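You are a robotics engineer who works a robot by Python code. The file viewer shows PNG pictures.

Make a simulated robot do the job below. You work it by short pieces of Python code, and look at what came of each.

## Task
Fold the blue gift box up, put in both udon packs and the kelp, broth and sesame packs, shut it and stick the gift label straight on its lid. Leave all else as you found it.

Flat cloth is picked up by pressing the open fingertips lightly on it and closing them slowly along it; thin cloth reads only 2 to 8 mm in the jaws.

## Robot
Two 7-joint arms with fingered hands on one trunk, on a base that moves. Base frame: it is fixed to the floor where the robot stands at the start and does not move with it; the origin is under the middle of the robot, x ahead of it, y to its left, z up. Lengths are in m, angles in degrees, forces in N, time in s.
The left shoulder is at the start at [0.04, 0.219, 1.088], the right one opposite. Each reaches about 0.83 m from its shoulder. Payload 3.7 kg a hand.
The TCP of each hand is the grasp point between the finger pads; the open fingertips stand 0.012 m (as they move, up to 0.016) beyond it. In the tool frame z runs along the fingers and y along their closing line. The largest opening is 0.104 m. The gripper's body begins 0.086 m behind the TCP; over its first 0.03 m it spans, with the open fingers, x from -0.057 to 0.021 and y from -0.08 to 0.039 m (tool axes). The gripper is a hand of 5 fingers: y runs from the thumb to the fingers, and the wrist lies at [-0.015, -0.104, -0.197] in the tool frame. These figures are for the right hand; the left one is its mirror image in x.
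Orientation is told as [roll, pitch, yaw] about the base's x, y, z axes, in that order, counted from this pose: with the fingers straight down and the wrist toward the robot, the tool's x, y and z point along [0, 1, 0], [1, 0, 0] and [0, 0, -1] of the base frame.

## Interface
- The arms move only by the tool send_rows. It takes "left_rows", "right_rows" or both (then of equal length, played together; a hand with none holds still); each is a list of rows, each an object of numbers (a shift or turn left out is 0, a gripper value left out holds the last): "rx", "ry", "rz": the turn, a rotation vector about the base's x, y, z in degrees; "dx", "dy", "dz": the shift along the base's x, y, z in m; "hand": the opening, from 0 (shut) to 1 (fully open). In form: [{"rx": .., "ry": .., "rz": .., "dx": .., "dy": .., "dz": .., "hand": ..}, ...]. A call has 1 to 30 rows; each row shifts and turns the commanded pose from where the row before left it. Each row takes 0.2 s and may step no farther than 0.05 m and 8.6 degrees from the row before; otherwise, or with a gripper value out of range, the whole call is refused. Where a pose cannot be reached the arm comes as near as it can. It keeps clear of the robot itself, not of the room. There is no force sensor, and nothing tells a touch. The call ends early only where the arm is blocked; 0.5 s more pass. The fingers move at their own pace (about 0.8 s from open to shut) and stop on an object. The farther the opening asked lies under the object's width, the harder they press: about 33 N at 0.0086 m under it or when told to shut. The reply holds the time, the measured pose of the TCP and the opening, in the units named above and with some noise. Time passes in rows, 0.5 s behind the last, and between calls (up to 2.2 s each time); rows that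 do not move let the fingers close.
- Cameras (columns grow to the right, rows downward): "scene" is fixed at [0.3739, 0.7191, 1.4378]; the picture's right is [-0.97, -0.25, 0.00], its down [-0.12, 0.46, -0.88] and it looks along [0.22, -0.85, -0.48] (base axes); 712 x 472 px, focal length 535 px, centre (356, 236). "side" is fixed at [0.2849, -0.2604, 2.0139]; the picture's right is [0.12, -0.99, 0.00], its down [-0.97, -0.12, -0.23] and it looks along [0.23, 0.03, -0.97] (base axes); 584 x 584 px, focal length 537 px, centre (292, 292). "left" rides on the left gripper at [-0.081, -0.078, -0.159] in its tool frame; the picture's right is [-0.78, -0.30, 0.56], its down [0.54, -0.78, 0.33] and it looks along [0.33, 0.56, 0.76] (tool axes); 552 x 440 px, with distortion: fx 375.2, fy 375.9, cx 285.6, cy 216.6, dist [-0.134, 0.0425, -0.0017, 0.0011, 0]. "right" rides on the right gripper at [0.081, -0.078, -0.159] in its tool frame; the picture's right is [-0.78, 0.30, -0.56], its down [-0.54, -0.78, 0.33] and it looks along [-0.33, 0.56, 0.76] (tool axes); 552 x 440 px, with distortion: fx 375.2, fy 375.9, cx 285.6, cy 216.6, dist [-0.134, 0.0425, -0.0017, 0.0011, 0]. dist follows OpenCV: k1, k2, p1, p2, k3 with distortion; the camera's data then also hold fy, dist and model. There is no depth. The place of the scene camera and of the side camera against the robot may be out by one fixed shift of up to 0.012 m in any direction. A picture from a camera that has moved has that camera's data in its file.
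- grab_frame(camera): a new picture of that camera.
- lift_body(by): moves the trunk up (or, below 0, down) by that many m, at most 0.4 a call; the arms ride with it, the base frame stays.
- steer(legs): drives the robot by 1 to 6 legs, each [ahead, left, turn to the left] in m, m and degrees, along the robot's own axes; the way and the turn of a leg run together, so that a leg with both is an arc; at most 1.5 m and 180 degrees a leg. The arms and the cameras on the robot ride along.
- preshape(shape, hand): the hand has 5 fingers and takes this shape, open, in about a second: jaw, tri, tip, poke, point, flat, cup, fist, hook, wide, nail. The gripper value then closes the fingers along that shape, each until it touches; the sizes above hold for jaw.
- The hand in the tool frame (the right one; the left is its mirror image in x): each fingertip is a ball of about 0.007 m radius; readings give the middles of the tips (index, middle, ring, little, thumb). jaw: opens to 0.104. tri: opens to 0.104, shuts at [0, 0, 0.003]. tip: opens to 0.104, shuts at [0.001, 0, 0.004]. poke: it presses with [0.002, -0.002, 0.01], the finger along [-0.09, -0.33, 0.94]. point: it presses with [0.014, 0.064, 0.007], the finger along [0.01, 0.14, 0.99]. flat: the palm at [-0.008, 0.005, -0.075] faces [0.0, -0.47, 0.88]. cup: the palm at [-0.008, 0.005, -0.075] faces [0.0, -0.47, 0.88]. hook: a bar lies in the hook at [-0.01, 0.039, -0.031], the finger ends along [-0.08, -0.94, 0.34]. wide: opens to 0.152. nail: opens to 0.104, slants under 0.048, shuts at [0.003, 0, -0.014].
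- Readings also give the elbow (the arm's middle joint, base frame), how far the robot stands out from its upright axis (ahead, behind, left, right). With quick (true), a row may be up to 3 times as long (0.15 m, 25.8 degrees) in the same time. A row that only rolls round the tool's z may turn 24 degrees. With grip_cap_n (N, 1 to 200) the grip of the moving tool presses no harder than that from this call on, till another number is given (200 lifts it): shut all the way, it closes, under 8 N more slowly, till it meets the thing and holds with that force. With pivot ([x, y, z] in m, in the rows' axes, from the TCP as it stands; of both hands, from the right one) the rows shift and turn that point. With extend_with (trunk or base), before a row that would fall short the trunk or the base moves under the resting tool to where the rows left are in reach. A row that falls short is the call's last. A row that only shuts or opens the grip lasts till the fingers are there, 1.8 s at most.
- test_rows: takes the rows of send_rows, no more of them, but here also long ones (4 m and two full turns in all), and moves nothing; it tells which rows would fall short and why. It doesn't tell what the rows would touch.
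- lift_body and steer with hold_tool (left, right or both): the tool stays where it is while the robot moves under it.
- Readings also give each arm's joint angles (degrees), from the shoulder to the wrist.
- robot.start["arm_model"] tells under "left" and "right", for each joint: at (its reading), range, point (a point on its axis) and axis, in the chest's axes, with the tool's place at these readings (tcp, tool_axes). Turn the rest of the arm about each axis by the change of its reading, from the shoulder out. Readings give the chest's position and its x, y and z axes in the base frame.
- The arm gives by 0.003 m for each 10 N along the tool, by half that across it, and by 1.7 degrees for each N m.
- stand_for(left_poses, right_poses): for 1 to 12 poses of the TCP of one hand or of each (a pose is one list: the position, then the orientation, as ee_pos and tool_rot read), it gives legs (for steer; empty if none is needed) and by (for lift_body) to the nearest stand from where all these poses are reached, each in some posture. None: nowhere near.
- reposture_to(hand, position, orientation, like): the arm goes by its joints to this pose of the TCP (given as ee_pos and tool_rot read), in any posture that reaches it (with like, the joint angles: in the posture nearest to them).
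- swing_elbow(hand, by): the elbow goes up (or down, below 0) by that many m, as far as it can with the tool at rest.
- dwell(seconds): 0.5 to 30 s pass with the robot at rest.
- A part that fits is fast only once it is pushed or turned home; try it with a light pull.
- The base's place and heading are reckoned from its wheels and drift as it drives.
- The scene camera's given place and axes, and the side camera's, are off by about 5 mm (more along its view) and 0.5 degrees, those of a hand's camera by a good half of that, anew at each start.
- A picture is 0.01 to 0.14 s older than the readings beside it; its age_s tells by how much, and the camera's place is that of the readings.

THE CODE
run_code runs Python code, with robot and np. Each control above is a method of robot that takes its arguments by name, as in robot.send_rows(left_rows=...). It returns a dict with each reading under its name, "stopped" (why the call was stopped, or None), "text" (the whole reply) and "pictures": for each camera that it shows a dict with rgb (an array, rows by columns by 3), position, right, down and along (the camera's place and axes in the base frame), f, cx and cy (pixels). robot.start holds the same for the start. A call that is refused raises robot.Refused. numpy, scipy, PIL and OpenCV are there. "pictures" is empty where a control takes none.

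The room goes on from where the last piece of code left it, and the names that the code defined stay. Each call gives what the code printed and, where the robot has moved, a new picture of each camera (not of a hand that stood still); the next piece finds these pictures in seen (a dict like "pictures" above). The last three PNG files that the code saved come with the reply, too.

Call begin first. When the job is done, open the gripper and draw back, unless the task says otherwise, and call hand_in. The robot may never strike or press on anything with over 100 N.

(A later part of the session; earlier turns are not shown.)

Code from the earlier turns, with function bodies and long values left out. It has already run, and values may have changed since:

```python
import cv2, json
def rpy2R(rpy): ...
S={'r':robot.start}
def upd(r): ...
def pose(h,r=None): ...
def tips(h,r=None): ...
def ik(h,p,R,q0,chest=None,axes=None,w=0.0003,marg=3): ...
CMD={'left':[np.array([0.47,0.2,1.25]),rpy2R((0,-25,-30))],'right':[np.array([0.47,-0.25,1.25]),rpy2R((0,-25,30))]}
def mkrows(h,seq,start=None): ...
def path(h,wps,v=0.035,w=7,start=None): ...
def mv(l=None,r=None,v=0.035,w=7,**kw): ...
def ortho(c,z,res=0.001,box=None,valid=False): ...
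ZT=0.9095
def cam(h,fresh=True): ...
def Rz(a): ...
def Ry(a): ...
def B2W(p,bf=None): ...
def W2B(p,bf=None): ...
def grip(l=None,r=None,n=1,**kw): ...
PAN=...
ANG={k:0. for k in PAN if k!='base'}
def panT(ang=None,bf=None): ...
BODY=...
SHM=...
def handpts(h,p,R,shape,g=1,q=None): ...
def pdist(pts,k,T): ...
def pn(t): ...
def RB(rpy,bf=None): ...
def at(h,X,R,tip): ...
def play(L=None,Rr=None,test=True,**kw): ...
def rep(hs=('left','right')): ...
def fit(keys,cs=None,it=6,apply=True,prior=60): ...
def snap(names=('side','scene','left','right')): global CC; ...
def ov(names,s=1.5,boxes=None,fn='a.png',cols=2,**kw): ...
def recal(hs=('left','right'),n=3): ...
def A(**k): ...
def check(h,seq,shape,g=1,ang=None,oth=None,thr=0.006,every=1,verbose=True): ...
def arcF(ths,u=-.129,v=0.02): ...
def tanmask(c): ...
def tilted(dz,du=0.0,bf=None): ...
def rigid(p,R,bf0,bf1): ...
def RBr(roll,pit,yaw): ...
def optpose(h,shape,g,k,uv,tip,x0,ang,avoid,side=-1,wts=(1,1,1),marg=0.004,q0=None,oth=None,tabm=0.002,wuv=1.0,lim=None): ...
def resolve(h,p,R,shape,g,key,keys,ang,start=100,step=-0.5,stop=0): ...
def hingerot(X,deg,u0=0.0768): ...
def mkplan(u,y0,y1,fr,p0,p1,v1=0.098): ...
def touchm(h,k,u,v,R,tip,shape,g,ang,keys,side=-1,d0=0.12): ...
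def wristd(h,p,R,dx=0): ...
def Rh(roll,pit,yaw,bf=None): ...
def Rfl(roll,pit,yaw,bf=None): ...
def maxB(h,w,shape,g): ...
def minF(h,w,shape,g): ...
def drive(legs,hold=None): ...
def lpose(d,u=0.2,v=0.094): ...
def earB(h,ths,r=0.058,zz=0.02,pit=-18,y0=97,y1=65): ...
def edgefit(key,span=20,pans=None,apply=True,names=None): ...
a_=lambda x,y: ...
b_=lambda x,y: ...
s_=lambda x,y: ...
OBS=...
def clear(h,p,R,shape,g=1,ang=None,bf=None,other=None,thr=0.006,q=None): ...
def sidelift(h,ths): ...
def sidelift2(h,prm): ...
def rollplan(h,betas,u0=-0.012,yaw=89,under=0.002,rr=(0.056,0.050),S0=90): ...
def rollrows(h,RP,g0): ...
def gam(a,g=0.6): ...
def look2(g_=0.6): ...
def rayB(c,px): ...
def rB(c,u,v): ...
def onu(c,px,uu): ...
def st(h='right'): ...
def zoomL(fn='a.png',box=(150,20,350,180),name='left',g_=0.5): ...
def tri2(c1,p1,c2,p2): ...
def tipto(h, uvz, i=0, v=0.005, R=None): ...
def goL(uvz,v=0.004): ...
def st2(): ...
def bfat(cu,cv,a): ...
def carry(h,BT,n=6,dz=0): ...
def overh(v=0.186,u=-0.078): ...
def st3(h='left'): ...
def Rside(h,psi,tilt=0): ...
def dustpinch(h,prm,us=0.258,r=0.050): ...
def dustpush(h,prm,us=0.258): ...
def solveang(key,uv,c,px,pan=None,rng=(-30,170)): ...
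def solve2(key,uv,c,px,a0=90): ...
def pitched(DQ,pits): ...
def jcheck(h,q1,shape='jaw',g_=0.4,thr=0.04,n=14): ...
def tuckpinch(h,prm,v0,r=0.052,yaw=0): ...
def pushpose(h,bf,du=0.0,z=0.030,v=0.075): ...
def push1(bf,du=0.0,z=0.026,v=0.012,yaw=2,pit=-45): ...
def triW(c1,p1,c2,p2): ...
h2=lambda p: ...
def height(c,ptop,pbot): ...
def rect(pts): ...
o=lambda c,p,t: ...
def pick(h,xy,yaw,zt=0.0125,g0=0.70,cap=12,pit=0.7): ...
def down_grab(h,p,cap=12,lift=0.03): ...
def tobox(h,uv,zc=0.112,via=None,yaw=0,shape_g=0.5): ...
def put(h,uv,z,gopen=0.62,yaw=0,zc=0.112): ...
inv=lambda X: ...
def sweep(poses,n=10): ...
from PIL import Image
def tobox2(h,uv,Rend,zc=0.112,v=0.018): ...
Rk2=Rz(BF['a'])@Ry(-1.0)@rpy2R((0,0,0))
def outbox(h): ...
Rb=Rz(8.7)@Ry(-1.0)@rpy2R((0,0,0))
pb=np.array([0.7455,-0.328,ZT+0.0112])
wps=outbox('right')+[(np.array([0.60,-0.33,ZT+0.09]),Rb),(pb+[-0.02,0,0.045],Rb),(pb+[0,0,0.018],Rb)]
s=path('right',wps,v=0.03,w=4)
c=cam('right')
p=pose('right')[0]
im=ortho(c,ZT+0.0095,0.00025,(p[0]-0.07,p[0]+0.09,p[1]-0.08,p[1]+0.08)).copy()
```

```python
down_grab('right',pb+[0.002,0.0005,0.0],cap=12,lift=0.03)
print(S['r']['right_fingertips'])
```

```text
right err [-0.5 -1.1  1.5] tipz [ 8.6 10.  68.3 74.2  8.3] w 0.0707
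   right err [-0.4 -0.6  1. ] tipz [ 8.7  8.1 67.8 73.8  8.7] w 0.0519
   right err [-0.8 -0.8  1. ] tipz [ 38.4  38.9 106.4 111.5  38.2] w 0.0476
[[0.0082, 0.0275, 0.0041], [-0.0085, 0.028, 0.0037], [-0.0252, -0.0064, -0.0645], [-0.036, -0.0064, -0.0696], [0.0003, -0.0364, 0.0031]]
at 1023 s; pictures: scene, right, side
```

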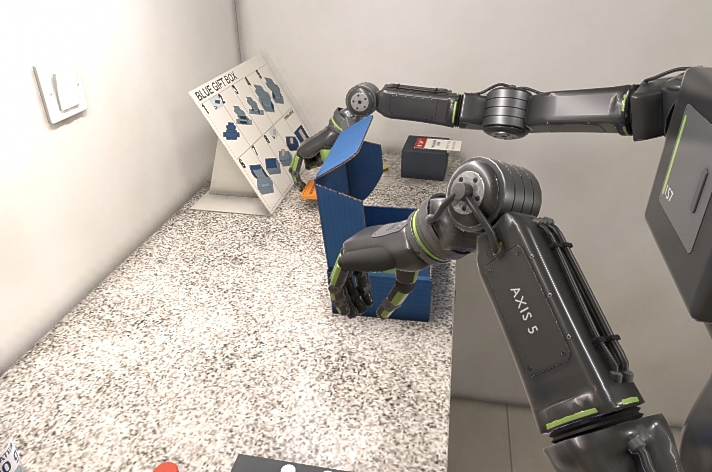

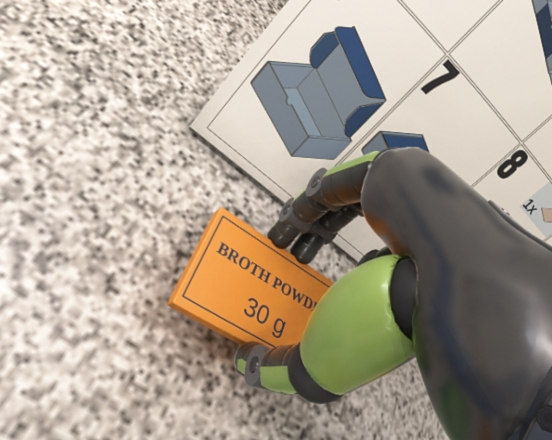

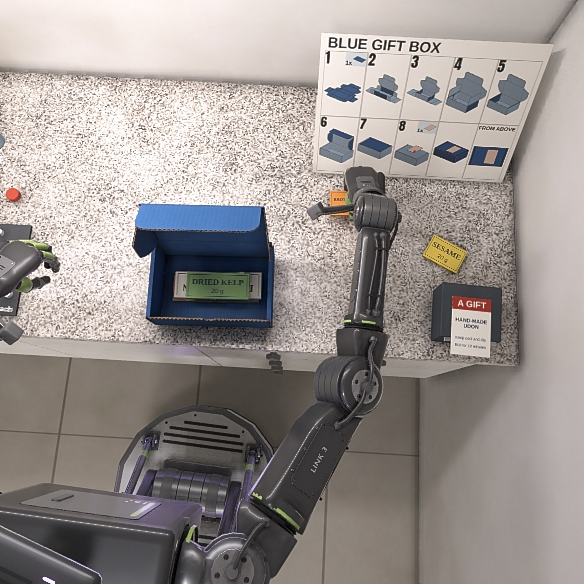

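```python
mv(r=[(CMD['right'][0]+[-0.04,0,0.015],None)],v=0.012)
s=tobox2('right',(0.004,0.034),Rk2)
s2=path('right',[(B2W((0.004,0.034,0.049)),None)],v=0.01,start=s[-1][:2]); w=check('right',s+s2,'jaw',0.66,thr=0.03)
if min(v[0] for k,v in w.items() if not k.startswith('!'))>6:
    play(Rr=s); mv(r=[(B2W((0.004,0.034,0.07)),None)],v=0.012); rep(['right'])
```

```text
right n 32 ik err 0.0 q end [ 70.  25. -65. 110.  42. -96.  64.] {'Sr': (19.5, 'th2', 19), 'Dr': (17.6, 'm0', 20), 'F': (19.0, 'th2', 28)}
right n 39 ik err 0.0 q end [ 64.  26. -69. 109.  35. -89.  65.] {'Sr': (23.4, 'th2', 19), 'Rr': (23.5, 'm2', 20), 'Ir': (23.5, 'm2', 20), 'Dr': (15.5, 'm0', 20), 'F': (18.9, 'th2', 28), 'eFr': (27.8, 'th2', 19), 'L': (11.2, 'm0', 38), 'B': (11.9, 'm0', 38)}
   right err [-0.  -0.6  1. ] tipz [ 67.9  67.3 136.6 141.   67.4] w 0.0473
at 1034 s; pictures: scene, right, side
```

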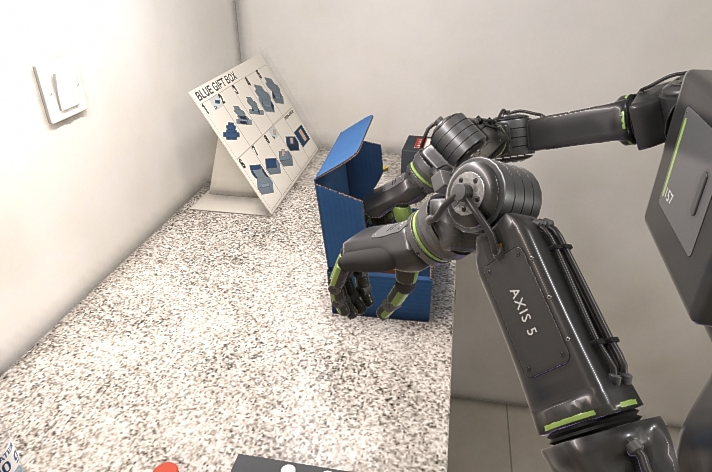

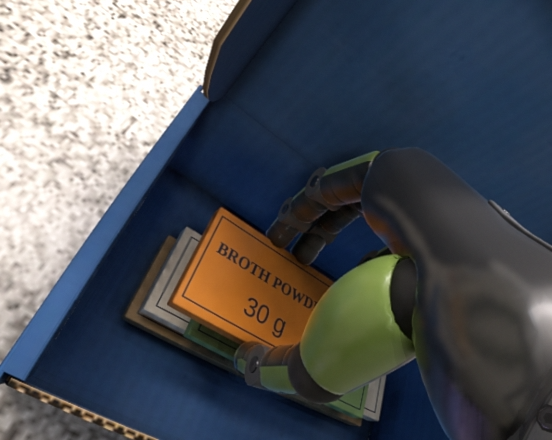

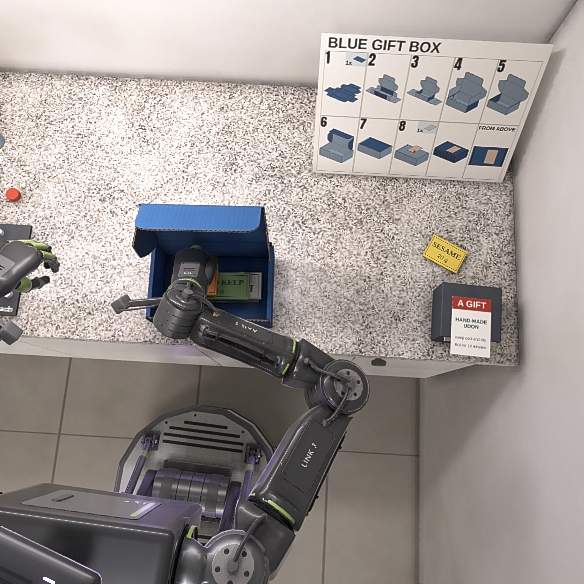

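```python
put('right',(0.004,0.034),0.050,gopen=0.66)
c=cam('side')
im=ortho(c,ZT+0.009,0.00025,(0.60,0.72,-0.61,-0.47)); Image.fromarray(im).save('a.png')
```

```text
e [-1.1 -0.8  0.6]
   right err [-0.6 -0.4  0.9] tipz [ 47.2  46.6 115.8 120.3  46.7] w 0.0473
   right err [-0.6 -0.5  1.2] tipz [ 47.2  47.6 105.2 112.4  46.9] w 0.0701
at 1040 s; pictures: scene, right, side, a.png
```

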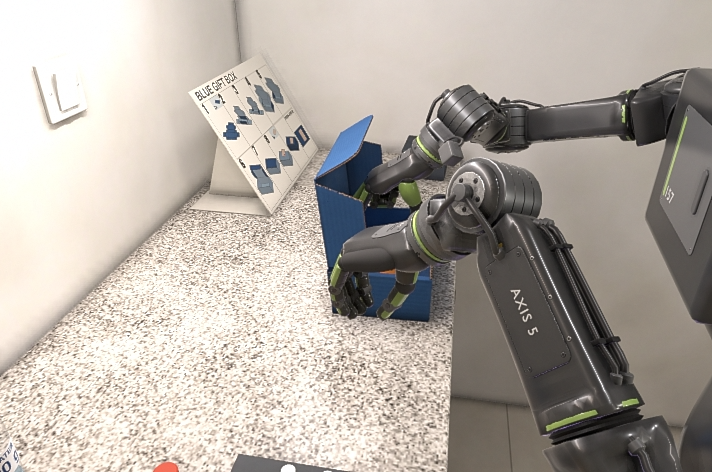

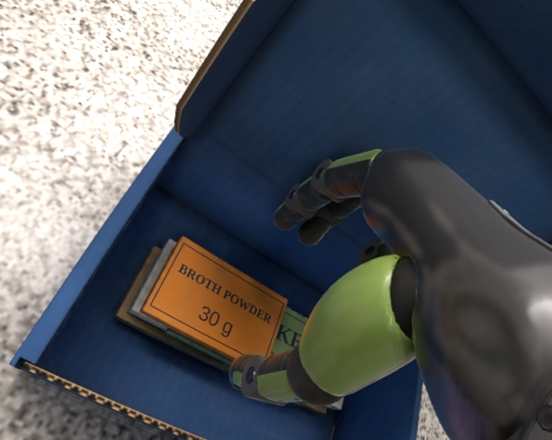

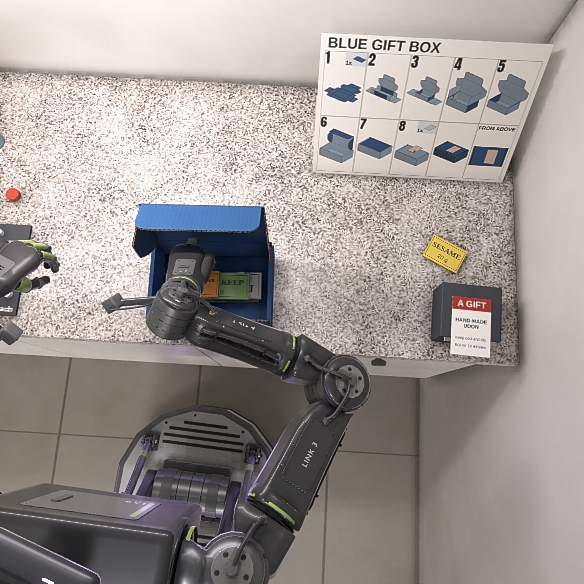

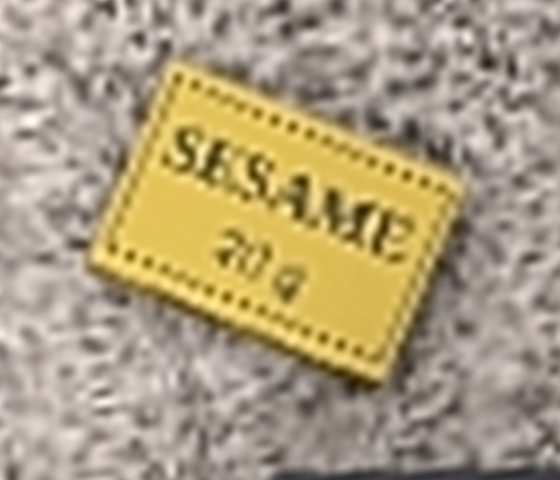

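```python
Rs=Rz(-22.5)@Ry(-1.0)@rpy2R((0,0,0)); ps=np.array([0.6645,-0.540,ZT+0.0112])
wps=outbox('right')+[(np.array([0.60,-0.40,ZT+0.11]),Rz(10)@Rs),(ps+[0,0.01,0.09],Rs),(ps+[0,0,0.018],Rs)]
s=path('right',wps,v=0.03,w=4); s2=path('right',[(ps,Rs)],v=0.01,start=s[-1][:2]); check('right',s+s2,'jaw',0.66,thr=0.06)
print(robot.test_rows(right_rows=mkrows('right',s))['text'])
```

```text
right n 26 ik err 0.0 q end [ 65.  47. -52.  39.  58. -52.  12.] {'F': (24.5, 'th2', 0), 'L': (50.2, 'm0', 0), 'Rr': (26.3, 'i2', 6), 'Ir': (26.3, 'i2', 6), 'Dr': (12.7, 'm0', 6), 'eFr': (35.4, 'th2', 6), 'eBr': (47.8, 'm2', 6), 'Sr': (26.5, 'm2', 6), 'table': (-0.5, 'th2', 25), '!packsR': (-8.0, 'th2', 25)}
every row is in reach
right fingertips at the last pose, as now bent (base frame): [[0.707, -0.548, 0.936], [0.701, -0.565, 0.936], [0.648, -0.561, 0.994], [0.643, -0.571, 1.001], [0.626, -0.524, 0.936]]
at 1040 s; pictures: scene, side
```

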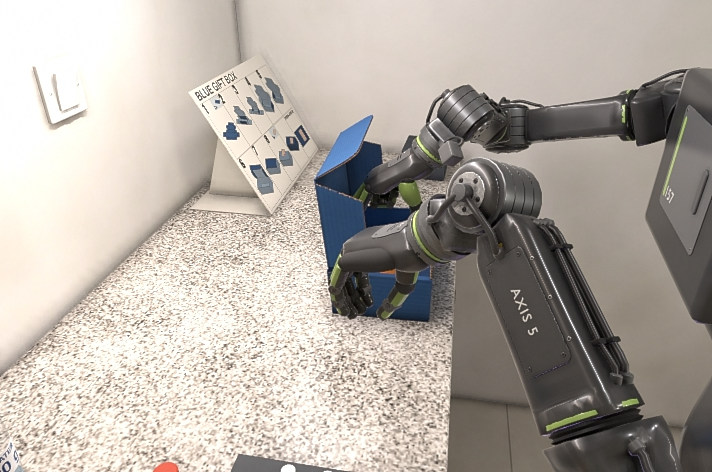

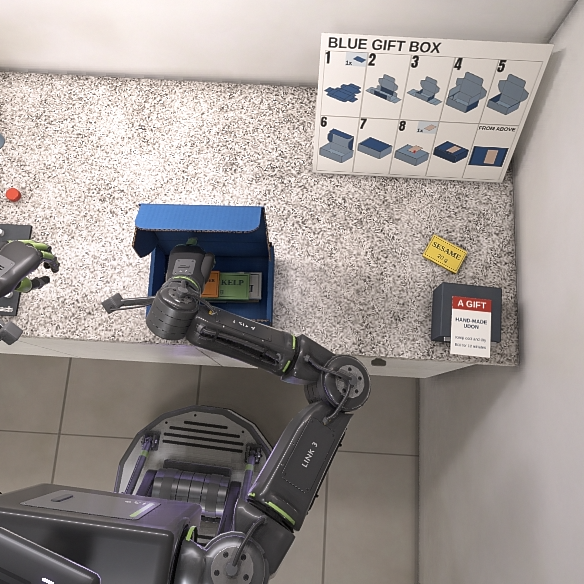

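```python
play(Rr=s[:-2]); rep(['right'])
```

```text
   right err [ 1.6 -0.7 -0.1] tipz [ 73.5  74.  131.8 139.   73.5] w 0.0701
at 1046 s; pictures: scene, right, side
```

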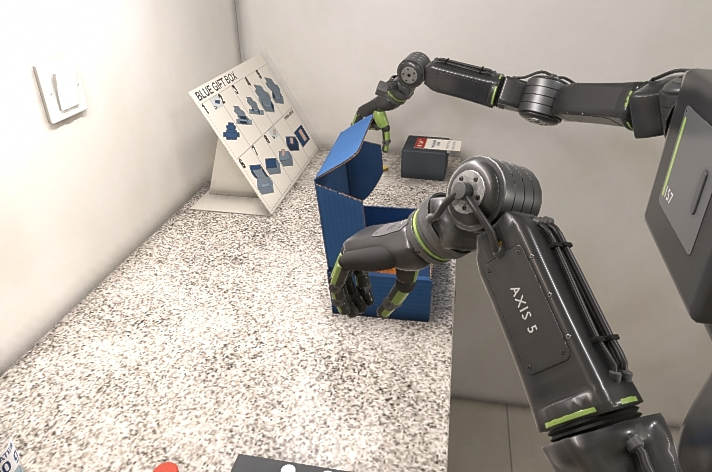

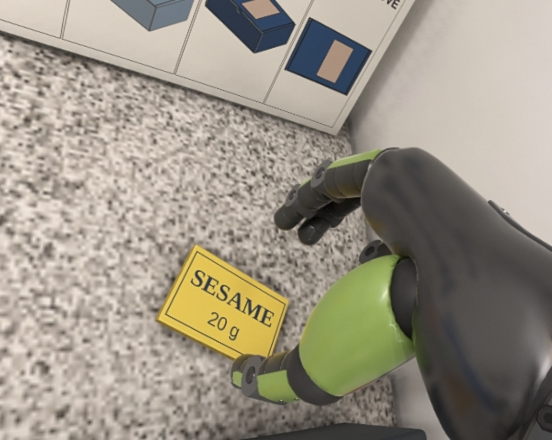

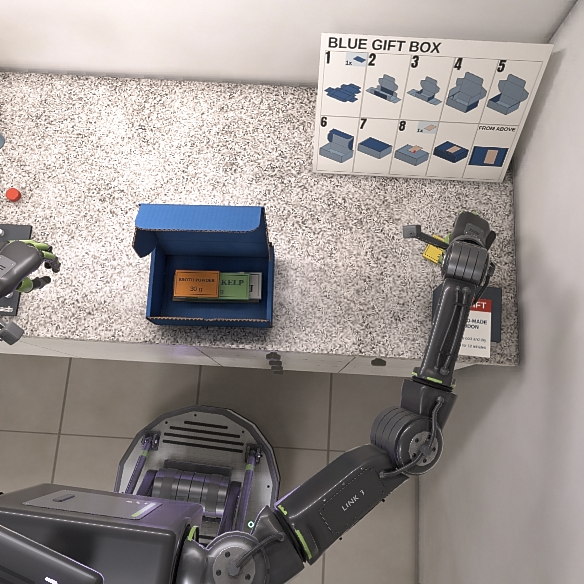

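```python
mv(r=[(ps+[0,0,0.018],Rs)],v=0.02); upd(robot.dwell(seconds=0.5)); rep(['right'])
def tipview(h,z,fn='a.png',half=0.08):
    c=cam(h); p=pose(h)[0]
    im=ortho(c,z,0.00025,(p[0]-half,p[0]+half,p[1]-half,p[1]+half)).copy()
    for t in tips(h):
        cv2.circle(im,(int((p[1]+half-t[1])/0.00025),int((p[0]+half-t[0])/0.00025)),28,(255,0,0),1)
    n=int(half/0.00025); cv2.drawMarker(im,(n,n),(0,0,255),cv2.MARKER_CROSS,20,1)
    Image.fromarray(im).save(fn); print(p)
tipview('right',ZT+0.009)
```

```text
right err [ 1.1 -1.3 -0.3] tipz [25.3 25.8 83.6 90.8 25.3] w 0.0701
[ 0.6656 -0.5413  0.9384]
at 1047 s; pictures: scene, right, side, a.png
```

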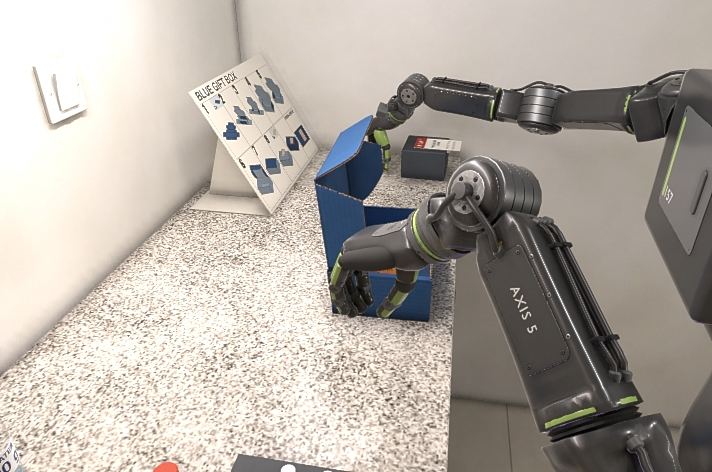

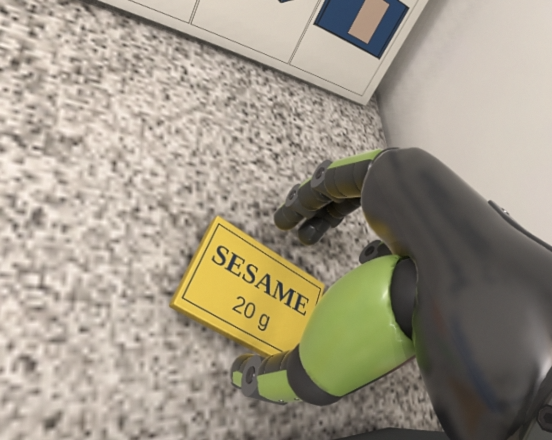

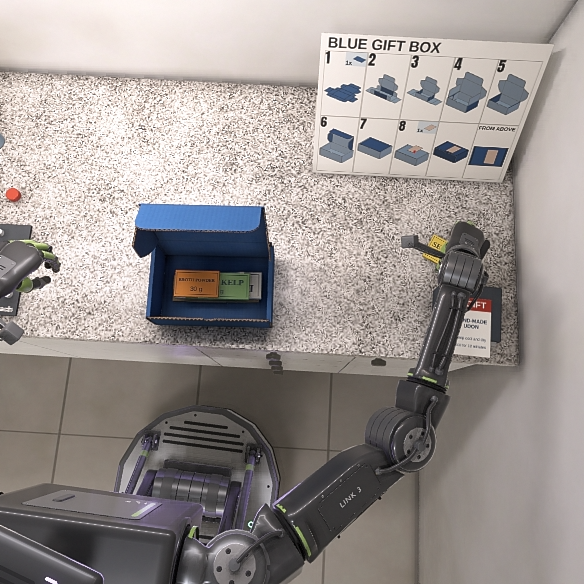

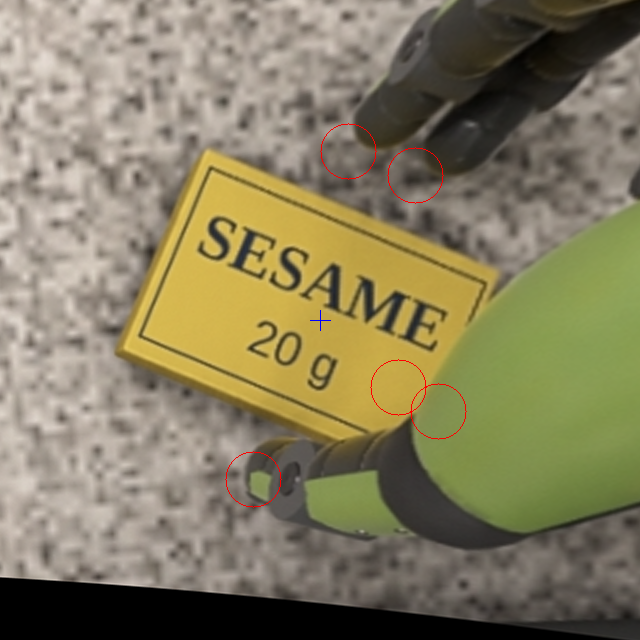

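```python
down_grab('right',np.array([0.668,-0.539,ZT+0.0112]),cap=12,lift=0.03)
print(S['r']['right_fingertips'])
if S['r']['right_gripper_width']>0.04:
    mv(r=[(CMD['right'][0]+[0.0,0.02,0.04],None),(np.array([0.62,-0.42,ZT+0.09]),Rz(10)@Rs)],v=0.015,w=3)
    wps=[(B2W((-0.02,-0.26,0.112)),Ry(-3)@Rk2),(B2W((-0.06,-0.19,0.112)),Ry(-5)@Rk2),(B2W((-0.06,-0.06,0.112)),Ry(-5)@Rk2),(B2W((-0.02,-0.045,0.112)),Rk2)]
    s=path('right',wps,v=0.018,w=3); s2=path('right',[(B2W((0.004,-0.053,0.112)),None),(B2W((0.004,-0.053,0.049)),None)],v=0.01,start=s[-1][:2]); w=check('right',s+s2,'jaw',0.66,thr=0.03)
```

```text
right err [ 1.7 -0.6  1.6] tipz [ 9.5 10.  67.8 75.   9.5] w 0.0701
   right err [ 1.6 -0.7  0.8] tipz [ 8.1  8.7 74.5 79.8  8.9] w 0.047
   right err [ 0.6 -1.1  0.1] tipz [ 38.   38.  107.7 112.4  38.2] w 0.0471
[[0.0087, 0.0264, 0.004], [-0.009, 0.0277, 0.0041], [-0.0256, -0.0048, -0.0661], [-0.0369, -0.005, -0.0708], [0.0003, -0.0365, 0.0028]]
right n 34 ik err 0.0 q end [ 60.  39. -63. 112.  39. -83.  56.] {'Sr': (14.2, 'l1', 33), 'Rr': (7.8, 'l1', 33), 'Ir': (7.7, 'l1', 33), 'F': (19.7, 'th2', 22), 'eFr': (29.3, 'th2', 16), 'Dr': (8.2, 'l0', 32), 'L': (11.2, 'm0', 33), 'B': (11.9, 'm0', 33), 'eBr': (12.2, 'l1', 33)}
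at 1054 s; pictures: scene, right, side
```

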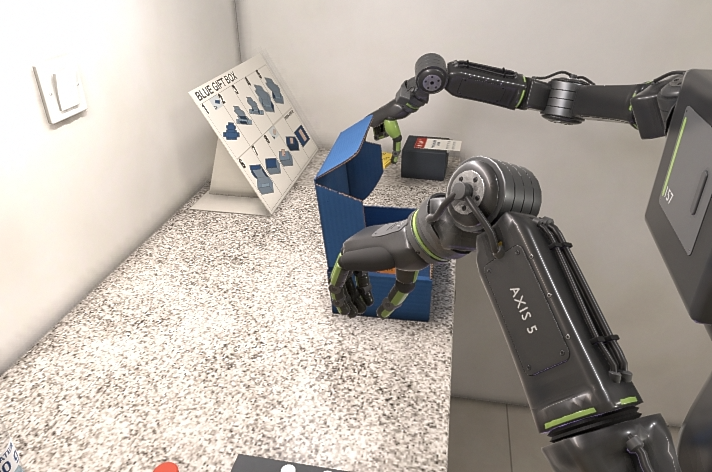

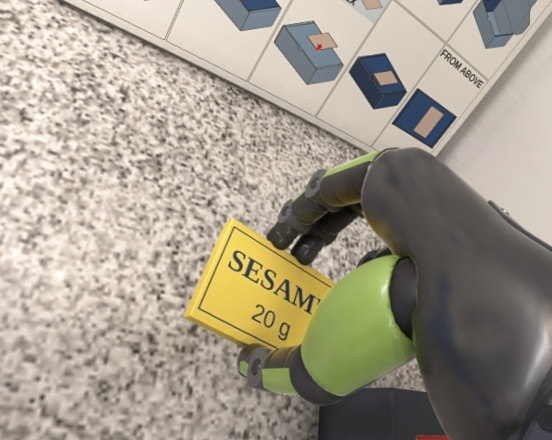

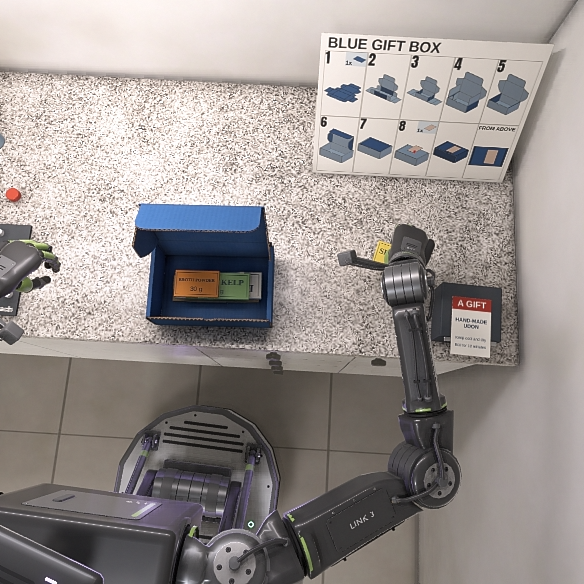

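```python
wps=[(B2W((-0.02,-0.26,0.112)),Ry(-3)@Rk2),(B2W((-0.06,-0.19,0.112)),Ry(-5)@Rk2),(B2W((-0.055,0.0,0.112)),Ry(-5)@Rk2),(B2W((0.0,0.022,0.112)),Rk2)]
s=path('right',wps,v=0.018,w=3); w=check('right',s,'jaw',0.5,thr=0.02)
play(Rr=s); rep(['right'])
if S['r']['right_gripper_width']>0.04:
    put('right',(0.004,0.022),0.0595,gopen=0.66)
```

```text
right n 28 ik err 0.0 q end [ 68.  27. -63. 111.  41. -97.  62.] {'Sr': (19.4, 'th2', 16), 'Dr': (17.8, 'm0', 17), 'F': (19.4, 'th2', 24)}
   right err [3.1 2.5 2.6] tipz [111.2 111.5 180.5 185.2 111. ] w 0.0467
e [ 0.1 -1.   0.9]
   right err [ 1.6 -1.7  1.2] tipz [ 56.5  56.6 125.8 130.5  56.4] w 0.0461
   right err [ 1.7 -1.8  1.7] tipz [ 57.4  57.2 116.5 122.2  57.2] w 0.0704
at 1068 s; pictures: scene, right, side
```

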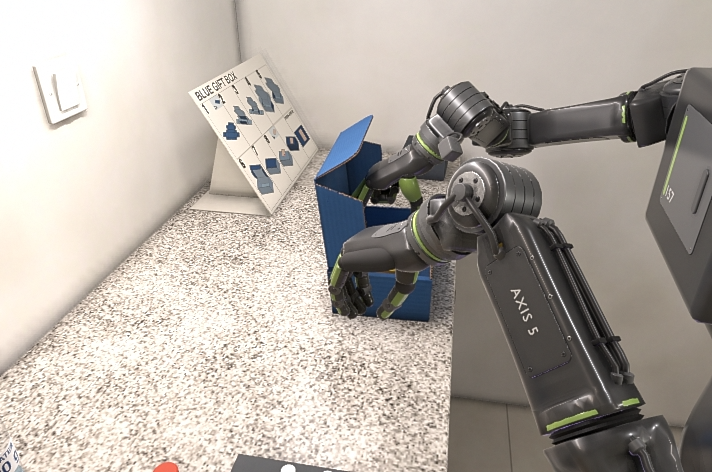

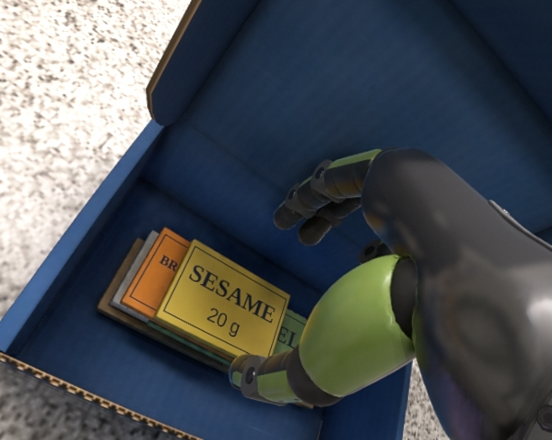

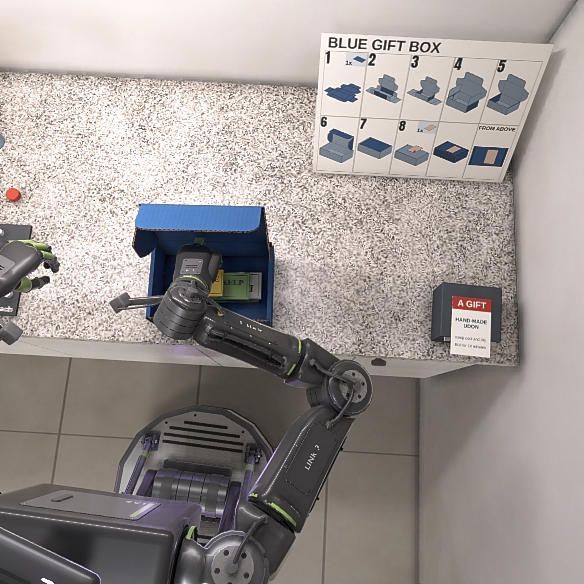

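```python
wps=[(B2W((-0.06,0.01,0.12)),None),(B2W((-0.10,-0.12,0.13)),RB((0,-10,10))),(B2W((-0.06,-0.27,0.13)),RB((0,-15,20)))]
s=path('right',wps,v=0.03,w=5); check('right',s,'jaw',0.66,thr=0.02); play(Rr=s)
upd(robot.preshape(shape='jaw',hand='right')); grip(r=0.3,n=3,grip_cap_n=200); recal()
snap(); fit(['x','y','a','B','L','Dl','Dr','T'],apply=False)
print(ANG)
ov(['side','scene'],1.1,fn='a.png'); ov(['left','right'],1.3,fn='b.png')
for k,v in PAN.items(): print(k,v)
```

```text
right n 13 ik err 0.0 q end [ 45.  89. -46. 113.  92. -37.  -4.] {}
fit {'x': -3.1, 'y': -0.9, 'a': 0.0, 'B': 83.8, 'L': 0.8, 'Dl': 84.2, 'Dr': 85.3, 'T': 64.0} med px 0.51 | box in counter frame [-40.5 -54.9   0. ] 2.41
{'F': 90.5, 'B': np.float64(86.50211633091533), 'L': np.float64(-2.2997811738771503), 'T': np.float64(65.65317088640772), 'eFl': 89.5, 'eBl': 84, 'Sl': 90, 'Rl': 88, 'Il': 92, 'Dl': 81, 'eFr': 89, 'eBr': 89, 'Sr': 90, 'Rr': 88, 'Ir': 92, 'Dr': 81}
base {'par': None, 'poly': [(-0.0768, -0.1205), (0.0768, -0.1205), (0.0768, 0.1205), (-0.0768, 0.1205)]}
F {'par': 'base', 'p': (-0.0768, 0), 'ax': (0, 1, 0), 'poly': [(-0.0768, -0.1172), (-0.0768, 0.1172), (-0.154, 0.1172), (-0.154, 0.0105), (-0.147, 0.008), (-0.1435, 0), (-0.147, -0.008), (-0.154, -0.0105), (-0.154, -0.1172)]}
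B {'par': 'base', 'p': (0.0768, 0), 'ax': (0, -1, 0), 'poly': [(0.0768, -0.1175), (0.0768, 0.1175), (0.155, 0.1175), (0.155, -0.1175)]}
L {'par': 'B', 'p': (0.155, 0), 'ax': (0, -1, 0), 'poly': [(0.155, -0.109), (0.155, 0.109), (0.307, 0.109), (0.307, -0.109)]}
T {'par': 'L', 'p': (0.307, 0), 'ax': (0, -1, 0), 'poly': [(0.307, -0.105), (0.307, 0.105), (0.358, 0.104), (0.372, 0.098), (0.378, 0.085), (0.378, -0.085), (0.372, -0.098), (0.358, -0.104)]}
eFl {'par': 'F', 'p': (0, 0.1172), 'ax': (1, 0, 0), 'poly': [(-0.08, 0.1172), (-0.08, 0.186), (-0.084, 0.19), (-0.137, 0.19), (-0.149, 0.165), (-0.152, 0.1172)]}
eBl {'par': 'B', 'p': (0, 0.1175), 'ax': (1, 0, 0), 'poly': [(0.08, 0.1175), (0.08, 0.186), (0.084, 0.19), (0.136, 0.19), (0.148, 0.165), (0.152, 0.1175)]}
Sl {'par': 'base', 'p': (0, 0.1205), 'ax': (1, 0, 0), 'poly': [(-0.078, 0.1205), (0.078, 0.1205), (0.078, 0.1995), (-0.078, 0.1995)]}
Rl {'par': 'Sl', 'p': (0, 0.1995), 'ax': (1, 0, 0), 'poly': [(-0.074, 0.1995), (0.074, 0.1995), (0.074, 0.206), (-0.074, 0.206)]}
Il {'par': 'Rl', 'p': (0, 0.206), 'ax': (1, 0, 0), 'poly': [(-0.074, 0.206), (0.074, 0.206), (0.0705, 0.2815), (0.055, 0.2815), (0.054, 0.285), (0.027, 0.285), (0.026, 0.2815), (-0.026, 0.2815), (-0.027, 0.285), (-0.054, 0.285), (-0.055, 0.2815), (-0.0705, 0.2815)]}
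Dl {'par': 'L', 'p': (0, 0.109), 'ax': (1, 0, 0), 'poly': [(0.157, 0.109), (0.16, 0.122), (0.167, 0.135), (0.18, 0.149), (0.198, 0.163), (0.22, 0.178), (0.276, 0.178), (0.3, 0.109)]}
eFr {'par': 'F', 'p': (0, -0.1172), 'ax': (-1, 0, 0), 'poly': [(-0.08, -0.1172), (-0.08, -0.186), (-0.084, -0.19), (-0.137, -0.19), (-0.149, -0.165), (-0.152, -0.1172)]}
eBr {'par': 'B', 'p': (0, -0.1175), 'ax': (-1, 0, 0), 'poly': [(0.08, -0.1175), (0.08, -0.186), (0.084, -0.19), (0.136, -0.19), (0.148, -0.165), (0.152, -0.1175)]}
Sr {'par': 'base', 'p': (0, -0.1205), 'ax': (-1, 0, 0), 'poly': [(-0.078, -0.1205), (0.078, -0.1205), (0.078, -0.1995), (-0.078, -0.1995)]}
Rr {'par': 'Sr', 'p': (0, -0.1995), 'ax': (-1, 0, 0), 'poly': [(-0.074, -0.1995), (0.074, -0.1995), (0.074, -0.206), (-0.074, -0.206)]}
Ir {'par': 'Rr', 'p': (0, -0.206), 'ax': (-1, 0, 0), 'poly': [(-0.074, -0.206), (0.074, -0.206), (0.0705, -0.2815), (0.055, -0.2815), (0.054, -0.285), (0.027, -0.285), (0.026, -0.2815), (-0.026, -0.2815), (-0.027, -0.285), (-0.054, -0.285), (-0.055, -0.2815), (-0.0705, -0.2815)]}
Dr {'par': 'L', 'p': (0, -0.109), 'ax': (-1, 0, 0), 'poly': [(0.157, -0.109), (0.16, -0.122), (0.167, -0.135), (0.18, -0.149), (0.198, -0.163), (0.22, -0.178), (0.276, -0.178), (0.3, -0.109)]}
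at 1076 s; pictures: scene, right, side, a.png, b.png
```

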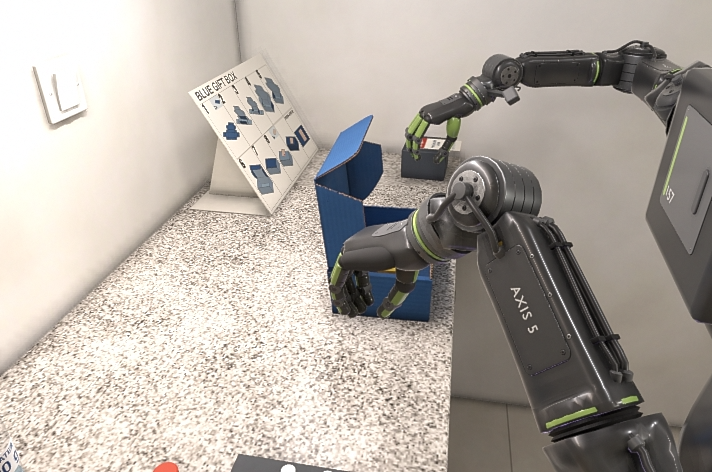

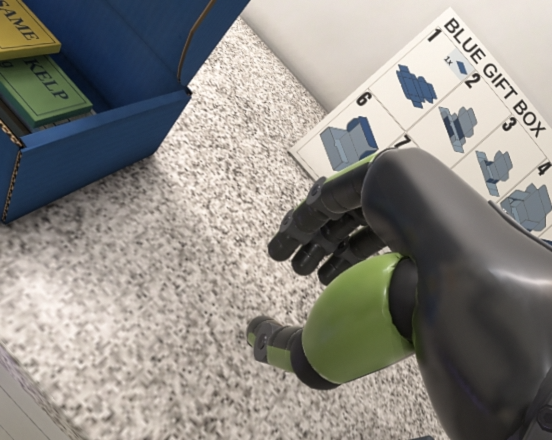

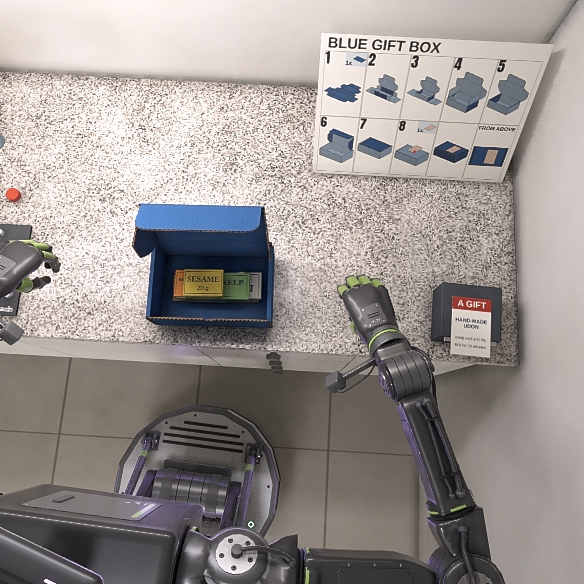

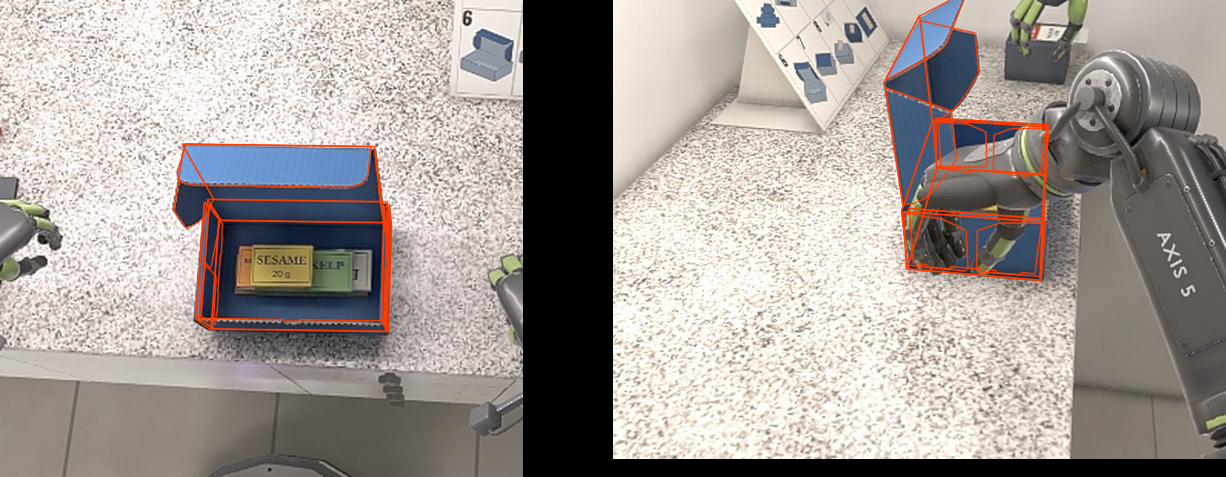

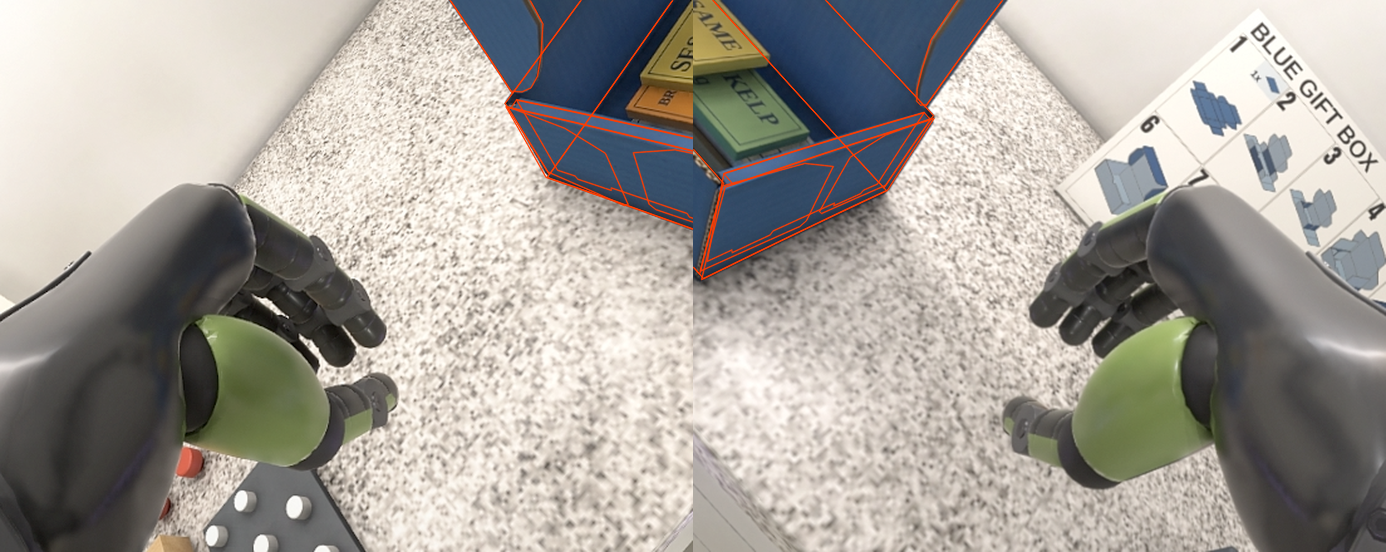

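```python
print(SHM['jaw'](1.0)); print(SHM['jaw'](0.5)); print(BODY)
```

```text
[((-0.004, -0.028, -0.095), (0, np.float64(-0.0415), np.float64(-0.05)), 0.015), ((0, np.float64(-0.0415), np.float64(-0.05)), (0, np.float64(-0.055), np.float64(-0.0165)), 0.0095), ((0, np.float64(-0.055), np.float64(-0.0165)), (0, np.float64(-0.059), np.float64(0.003)), 0.008), ((-0.008, 0.034, -0.08), (-0.007333333333333333, np.float64(0.047), np.float64(-0.0335)), 0.009), ((-0.007333333333333333, np.float64(0.047), np.float64(-0.0335)), (-0.006666666666666667, np.float64(0.0565), np.float64(-0.0085)), 0.0085), ((-0.006666666666666667, np.float64(0.0565), np.float64(-0.0085)), (-0.006, np.float64(0.058), np.float64(0.003)), 0.0075), ((0.01, 0.038, -0.08), (0.01, np.float64(0.063), np.float64(-0.04)), 0.009), ((0.01, np.float64(0.063), np.float64(-0.04)), (0.01, np.float64(0.065), np.float64(-0.012)), 0.0085), ((0.01, np.float64(0.065), np.float64(-0.012)), (0.01, np.float64(0.059), np.float64(0.004)), 0.0075), ((0.028, 0.034, -0.082), (0.027666666666666666, np.float64(0.055), np.float64(-0.04)), 0.009), ((0.027666666666666666, np.float64(0.055), np.float64(-0.04)), (0.027333333333333334, np.float64(0.06), np.float64(-0.015)), 0.0085), ((0.027333333333333334, np.float64(0.06), np.float64(-0.015)), (0.027, np.float64(0.06), np.float64(0.0)), 0.0075), ((0.045, 0.024, -0.087), (0.04433333333333333, np.float64(0.042), np.float64(-0.05)), 0.009), ((0.04433333333333333, np.float64(0.042), np.float64(-0.05)), (0.043666666666666666, np.float64(0.05), np.float64(-0.032)), 0.0085), ((0.043666666666666666, np.float64(0.05), np.float64(-0.032)), (0.043, np.float64(0.056), np.float64(-0.018)), 0.0075)]
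[((-0.004, -0.028, -0.095), (0, np.float64(-0.042), np.float64(-0.05)), 0.015), ((0, np.float64(-0.042), np.float64(-0.05)), (0, np.float64(-0.042), np.float64(-0.016)), 0.0095), ((0, np.float64(-0.042), np.float64(-0.016)), (0, np.float64(-0.033), np.float64(0.003)), 0.008), ((-0.008, 0.034, -0.08), (-0.007333333333333333, np.float64(0.046), np.float64(-0.034)), 0.009), ((-0.007333333333333333, np.float64(0.046), np.float64(-0.034)), (-0.006666666666666667, np.float64(0.043), np.float64(-0.007)), 0.0085), ((-0.006666666666666667, np.float64(0.043), np.float64(-0.007)), (-0.006, np.float64(0.033), np.float64(0.004)), 0.0075), ((0.01, 0.038, -0.08), (0.01, np.float64(0.055), np.float64(-0.035)), 0.009), ((0.01, np.float64(0.055), np.float64(-0.035)), (0.01, np.float64(0.046), np.float64(-0.008)), 0.0085), ((0.01, np.float64(0.046), np.float64(-0.008)), (0.01, np.float64(0.033), np.float64(0.004)), 0.0075), ((0.028, 0.034, -0.082), (0.027666666666666666, np.float64(0.048), np.float64(-0.037)), 0.009), ((0.027666666666666666, np.float64(0.048), np.float64(-0.037)), (0.027333333333333334, np.float64(0.043), np.float64(-0.011)), 0.0085), ((0.027333333333333334, np.float64(0.043), np.float64(-0.011)), (0.027, np.float64(0.033), np.float64(0.0)), 0.0075), ((0.045, 0.024, -0.087), (0.04433333333333333, np.float64(0.036), np.float64(-0.047)), 0.009), ((0.04433333333333333, np.float64(0.036), np.float64(-0.047)), (0.043666666666666666, np.float64(0.035), np.float64(-0.028)), 0.0085), ((0.043666666666666666, np.float64(0.035), np.float64(-0.028)), (0.043, np.float64(0.032), np.float64(-0.015)), 0.0075)]
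[((-0.004, -0.035, -0.115), (-0.004, 0.028, -0.083), 0.016), ((0.018, -0.035, -0.115), (0.018, 0.028, -0.083), 0.016), ((0.038, -0.035, -0.115), (0.038, 0.028, -0.083), 0.016), ((0.0145, -0.045, -0.118), (0.0145, -0.0715, -0.153), 0.034), ((0.0145, -0.0715, -0.153), (0.015, -0.104, -0.197), 0.042), ((-0.081, -0.078, -0.159), (-0.088, -0.092, -0.178), 0.028), ((-0.081, -0.085, -0.17), (0, -0.07, -0.15), 0.01)]
at 1076 s; pictures: none, as the robot has not moved
```

```python
def angth(th,T=65,B=None,D=None):
    B=B if B is not None else float(np.interp(th,[70,95],[90,86.5]))
    D=D if D is not None else float(np.interp(th,[45,78],[89,82]))
    return A(B=B,L=180-th-B,T=T,Dl=D,Dr=D)
def lidpose(th,r,pit,g=1.0,v=0.012,T=65,B=None,tipx=0.002):
    an=angth(th,T,B); R=RB((0,pit,0))
    tip=(tipx,float(np.interp(g,[0,.5,1],[.006,.033,.0585])),0.0035)
    T_=panT(an);nrm=-T_['L'][0][:,2];X=T_['L'][0]@[0.155+r,v,0]+T_['L'][1]
    p,_=at('right',X,R,tip);pts,rs,tag=handpts('right',p,R,'jaw',g); m=(tag>=3)&(tag<15); d=0.05
    for i in range(80):
        ds=pdist(pts[m]+nrm*d,'L',T_)-rs[m];c=ds.min()
        if c<0.0002 or d<-0.02: break
        d-=c
    return p+nrm*d,R,pn(tag[m][ds.argmin()]),an
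q=S['r']['right_joint angles']
for th,r,pit in [(96,0.135,-12),(85,0.133,-12),(75,0.13,-12),(65,0.128,-12),(55,0.125,-12),(45,0.122,-12),(36,0.12,-12)]:
    p,R,w,an=lidpose(th,r,pit); q,e=ik('right',p,R,q)
    print(th,W2B(p).round(4),w,q.round(0),round(e,4),clear('right',p,R,'jaw',1,ang=an,thr=0.03,q=q))
pl=B2W((0.01,0.215,0.065)); Rl=RB((0,-30,-85))
ql,e=ik('left',pl,Rl,S['r']['left_joint angles']); print(ql.round(0),e,clear('left',pl,Rl,'jaw',0.1,thr=0.06,q=ql))
sL=path('left',[(pl,Rl)],v=0.03,w=6); check('left',sL,'jaw',0.1,thr=0.05); print(robot.test_rows(left_rows=mkrows('left',sL))['text'])
```

```text
96 [0.0604 0.014  0.2023] i1 [ 79.  26. -63. 104.  41. -91.  58.] 0.0 {'L': (0.1, 'i1'), 'T': (0.1, 'i1')}
85 [0.0283 0.014  0.2046] i1 [ 79.  28. -62. 111.  42. -95.  62.] 0.0 {'L': (0.0, 'i1'), 'T': (0.0, 'i1')}
75 [0.0004 0.014  0.1999] i1 [ 78.  30. -62. 118.  42. -98.  65.] 0.0 {'L': (0.1, 'i1'), 'T': (0.1, 'i1')}
65 [-0.0257  0.014   0.191 ] i1 [  77.   31.  -62.  124.   42. -101.   68.] 0.0 {'L': (0.0, 'i1'), 'T': (0.0, 'i1')}
55 [-0.0456  0.014   0.178 ] i2 [  75.   32.  -63.  128.   41. -103.   71.] 0.0 {'L': (-0.0, 'i2'), 'T': (2.8, 'i1')}
45 [-0.0612  0.014   0.163 ] i2 [  73.   33.  -64.  132.   39. -103.   73.] 0.0 {'L': (0.0, 'i2'), 'T': (7.8, 'i1')}
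36 [-0.0732  0.014   0.1481] i2 [  71.   34.  -66.  134.   36. -104.   75.] 0.0 {'L': (-0.0, 'i2'), 'T': (12.5, 'i1')}
[ 35.  39. -24.  92. 104. -70. -58.] 1.5018512985359445e-05 {'table': (50.2, 'th2')}
left n 11 ik err 0.0 q end [ 35.  38. -24.  92. 104. -70. -58.] {}
every row is in reach
left fingertips at the last pose, as now bent (base frame): [[0.511, 0.137, 0.975], [0.528, 0.14, 0.975], [0.545, 0.145, 0.979], [0.557, 0.152, 0.99], [0.513, 0.16, 0.964]]
at 1076 s; pictures: scene, side
```

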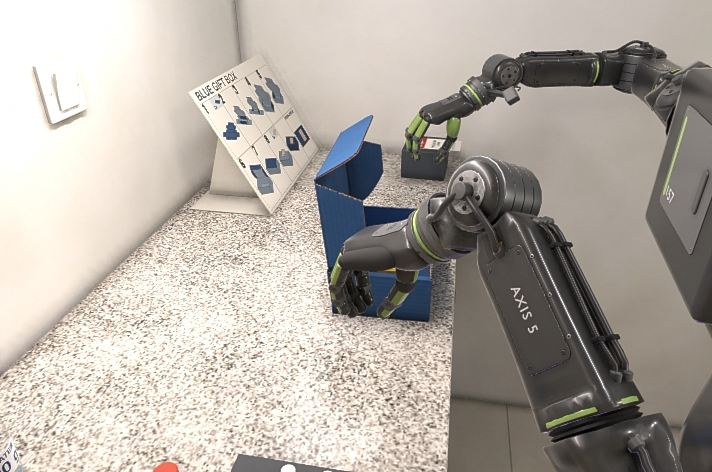

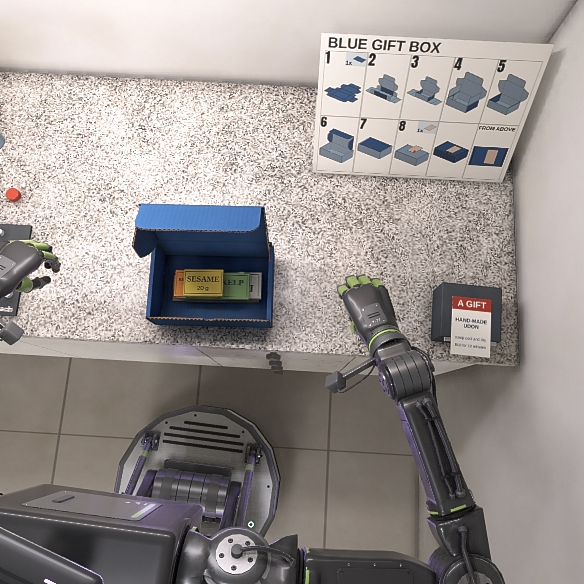

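```python
drive([[-0.08,0,0]])
pl=B2W((0.01,0.215,0.065)); Rl=RB((0,-30,-85))
sL=path('left',[(B2W((-0.02,0.24,0.10)),RB((0,-22,-60))),(pl,Rl)],v=0.03,w=6); check('left',sL,'jaw',0.1,thr=0.05); play(L=sL)
upd(robot.dwell(seconds=0.5)); snap(); fit(['x','y','a','B','L','Dl','Dr','T'],apply=False)
ov(['left','scene'],1.3,fn='a.png')
```

```text
base [-0.0527, 0.009, 0.1] None
n 269 res mm 0.17 x [-0.0013  0.0012  0.0108]
shift at box mm [ 0.2 -0.1 -0. ]
left n 12 ik err 0.0 q end [ 48.  29. -27.  68. 102. -76. -67.] {}
fit {'x': -0.7, 'y': -0.0, 'a': -0.0, 'B': 86.8, 'L': -2.7, 'Dl': 84.7, 'Dr': 81.9, 'T': 64.7} med px 0.66 | box in counter frame [-38.1 -54.2   0. ] 2.34
at 1083 s; pictures: scene, right, left, side, a.png
```

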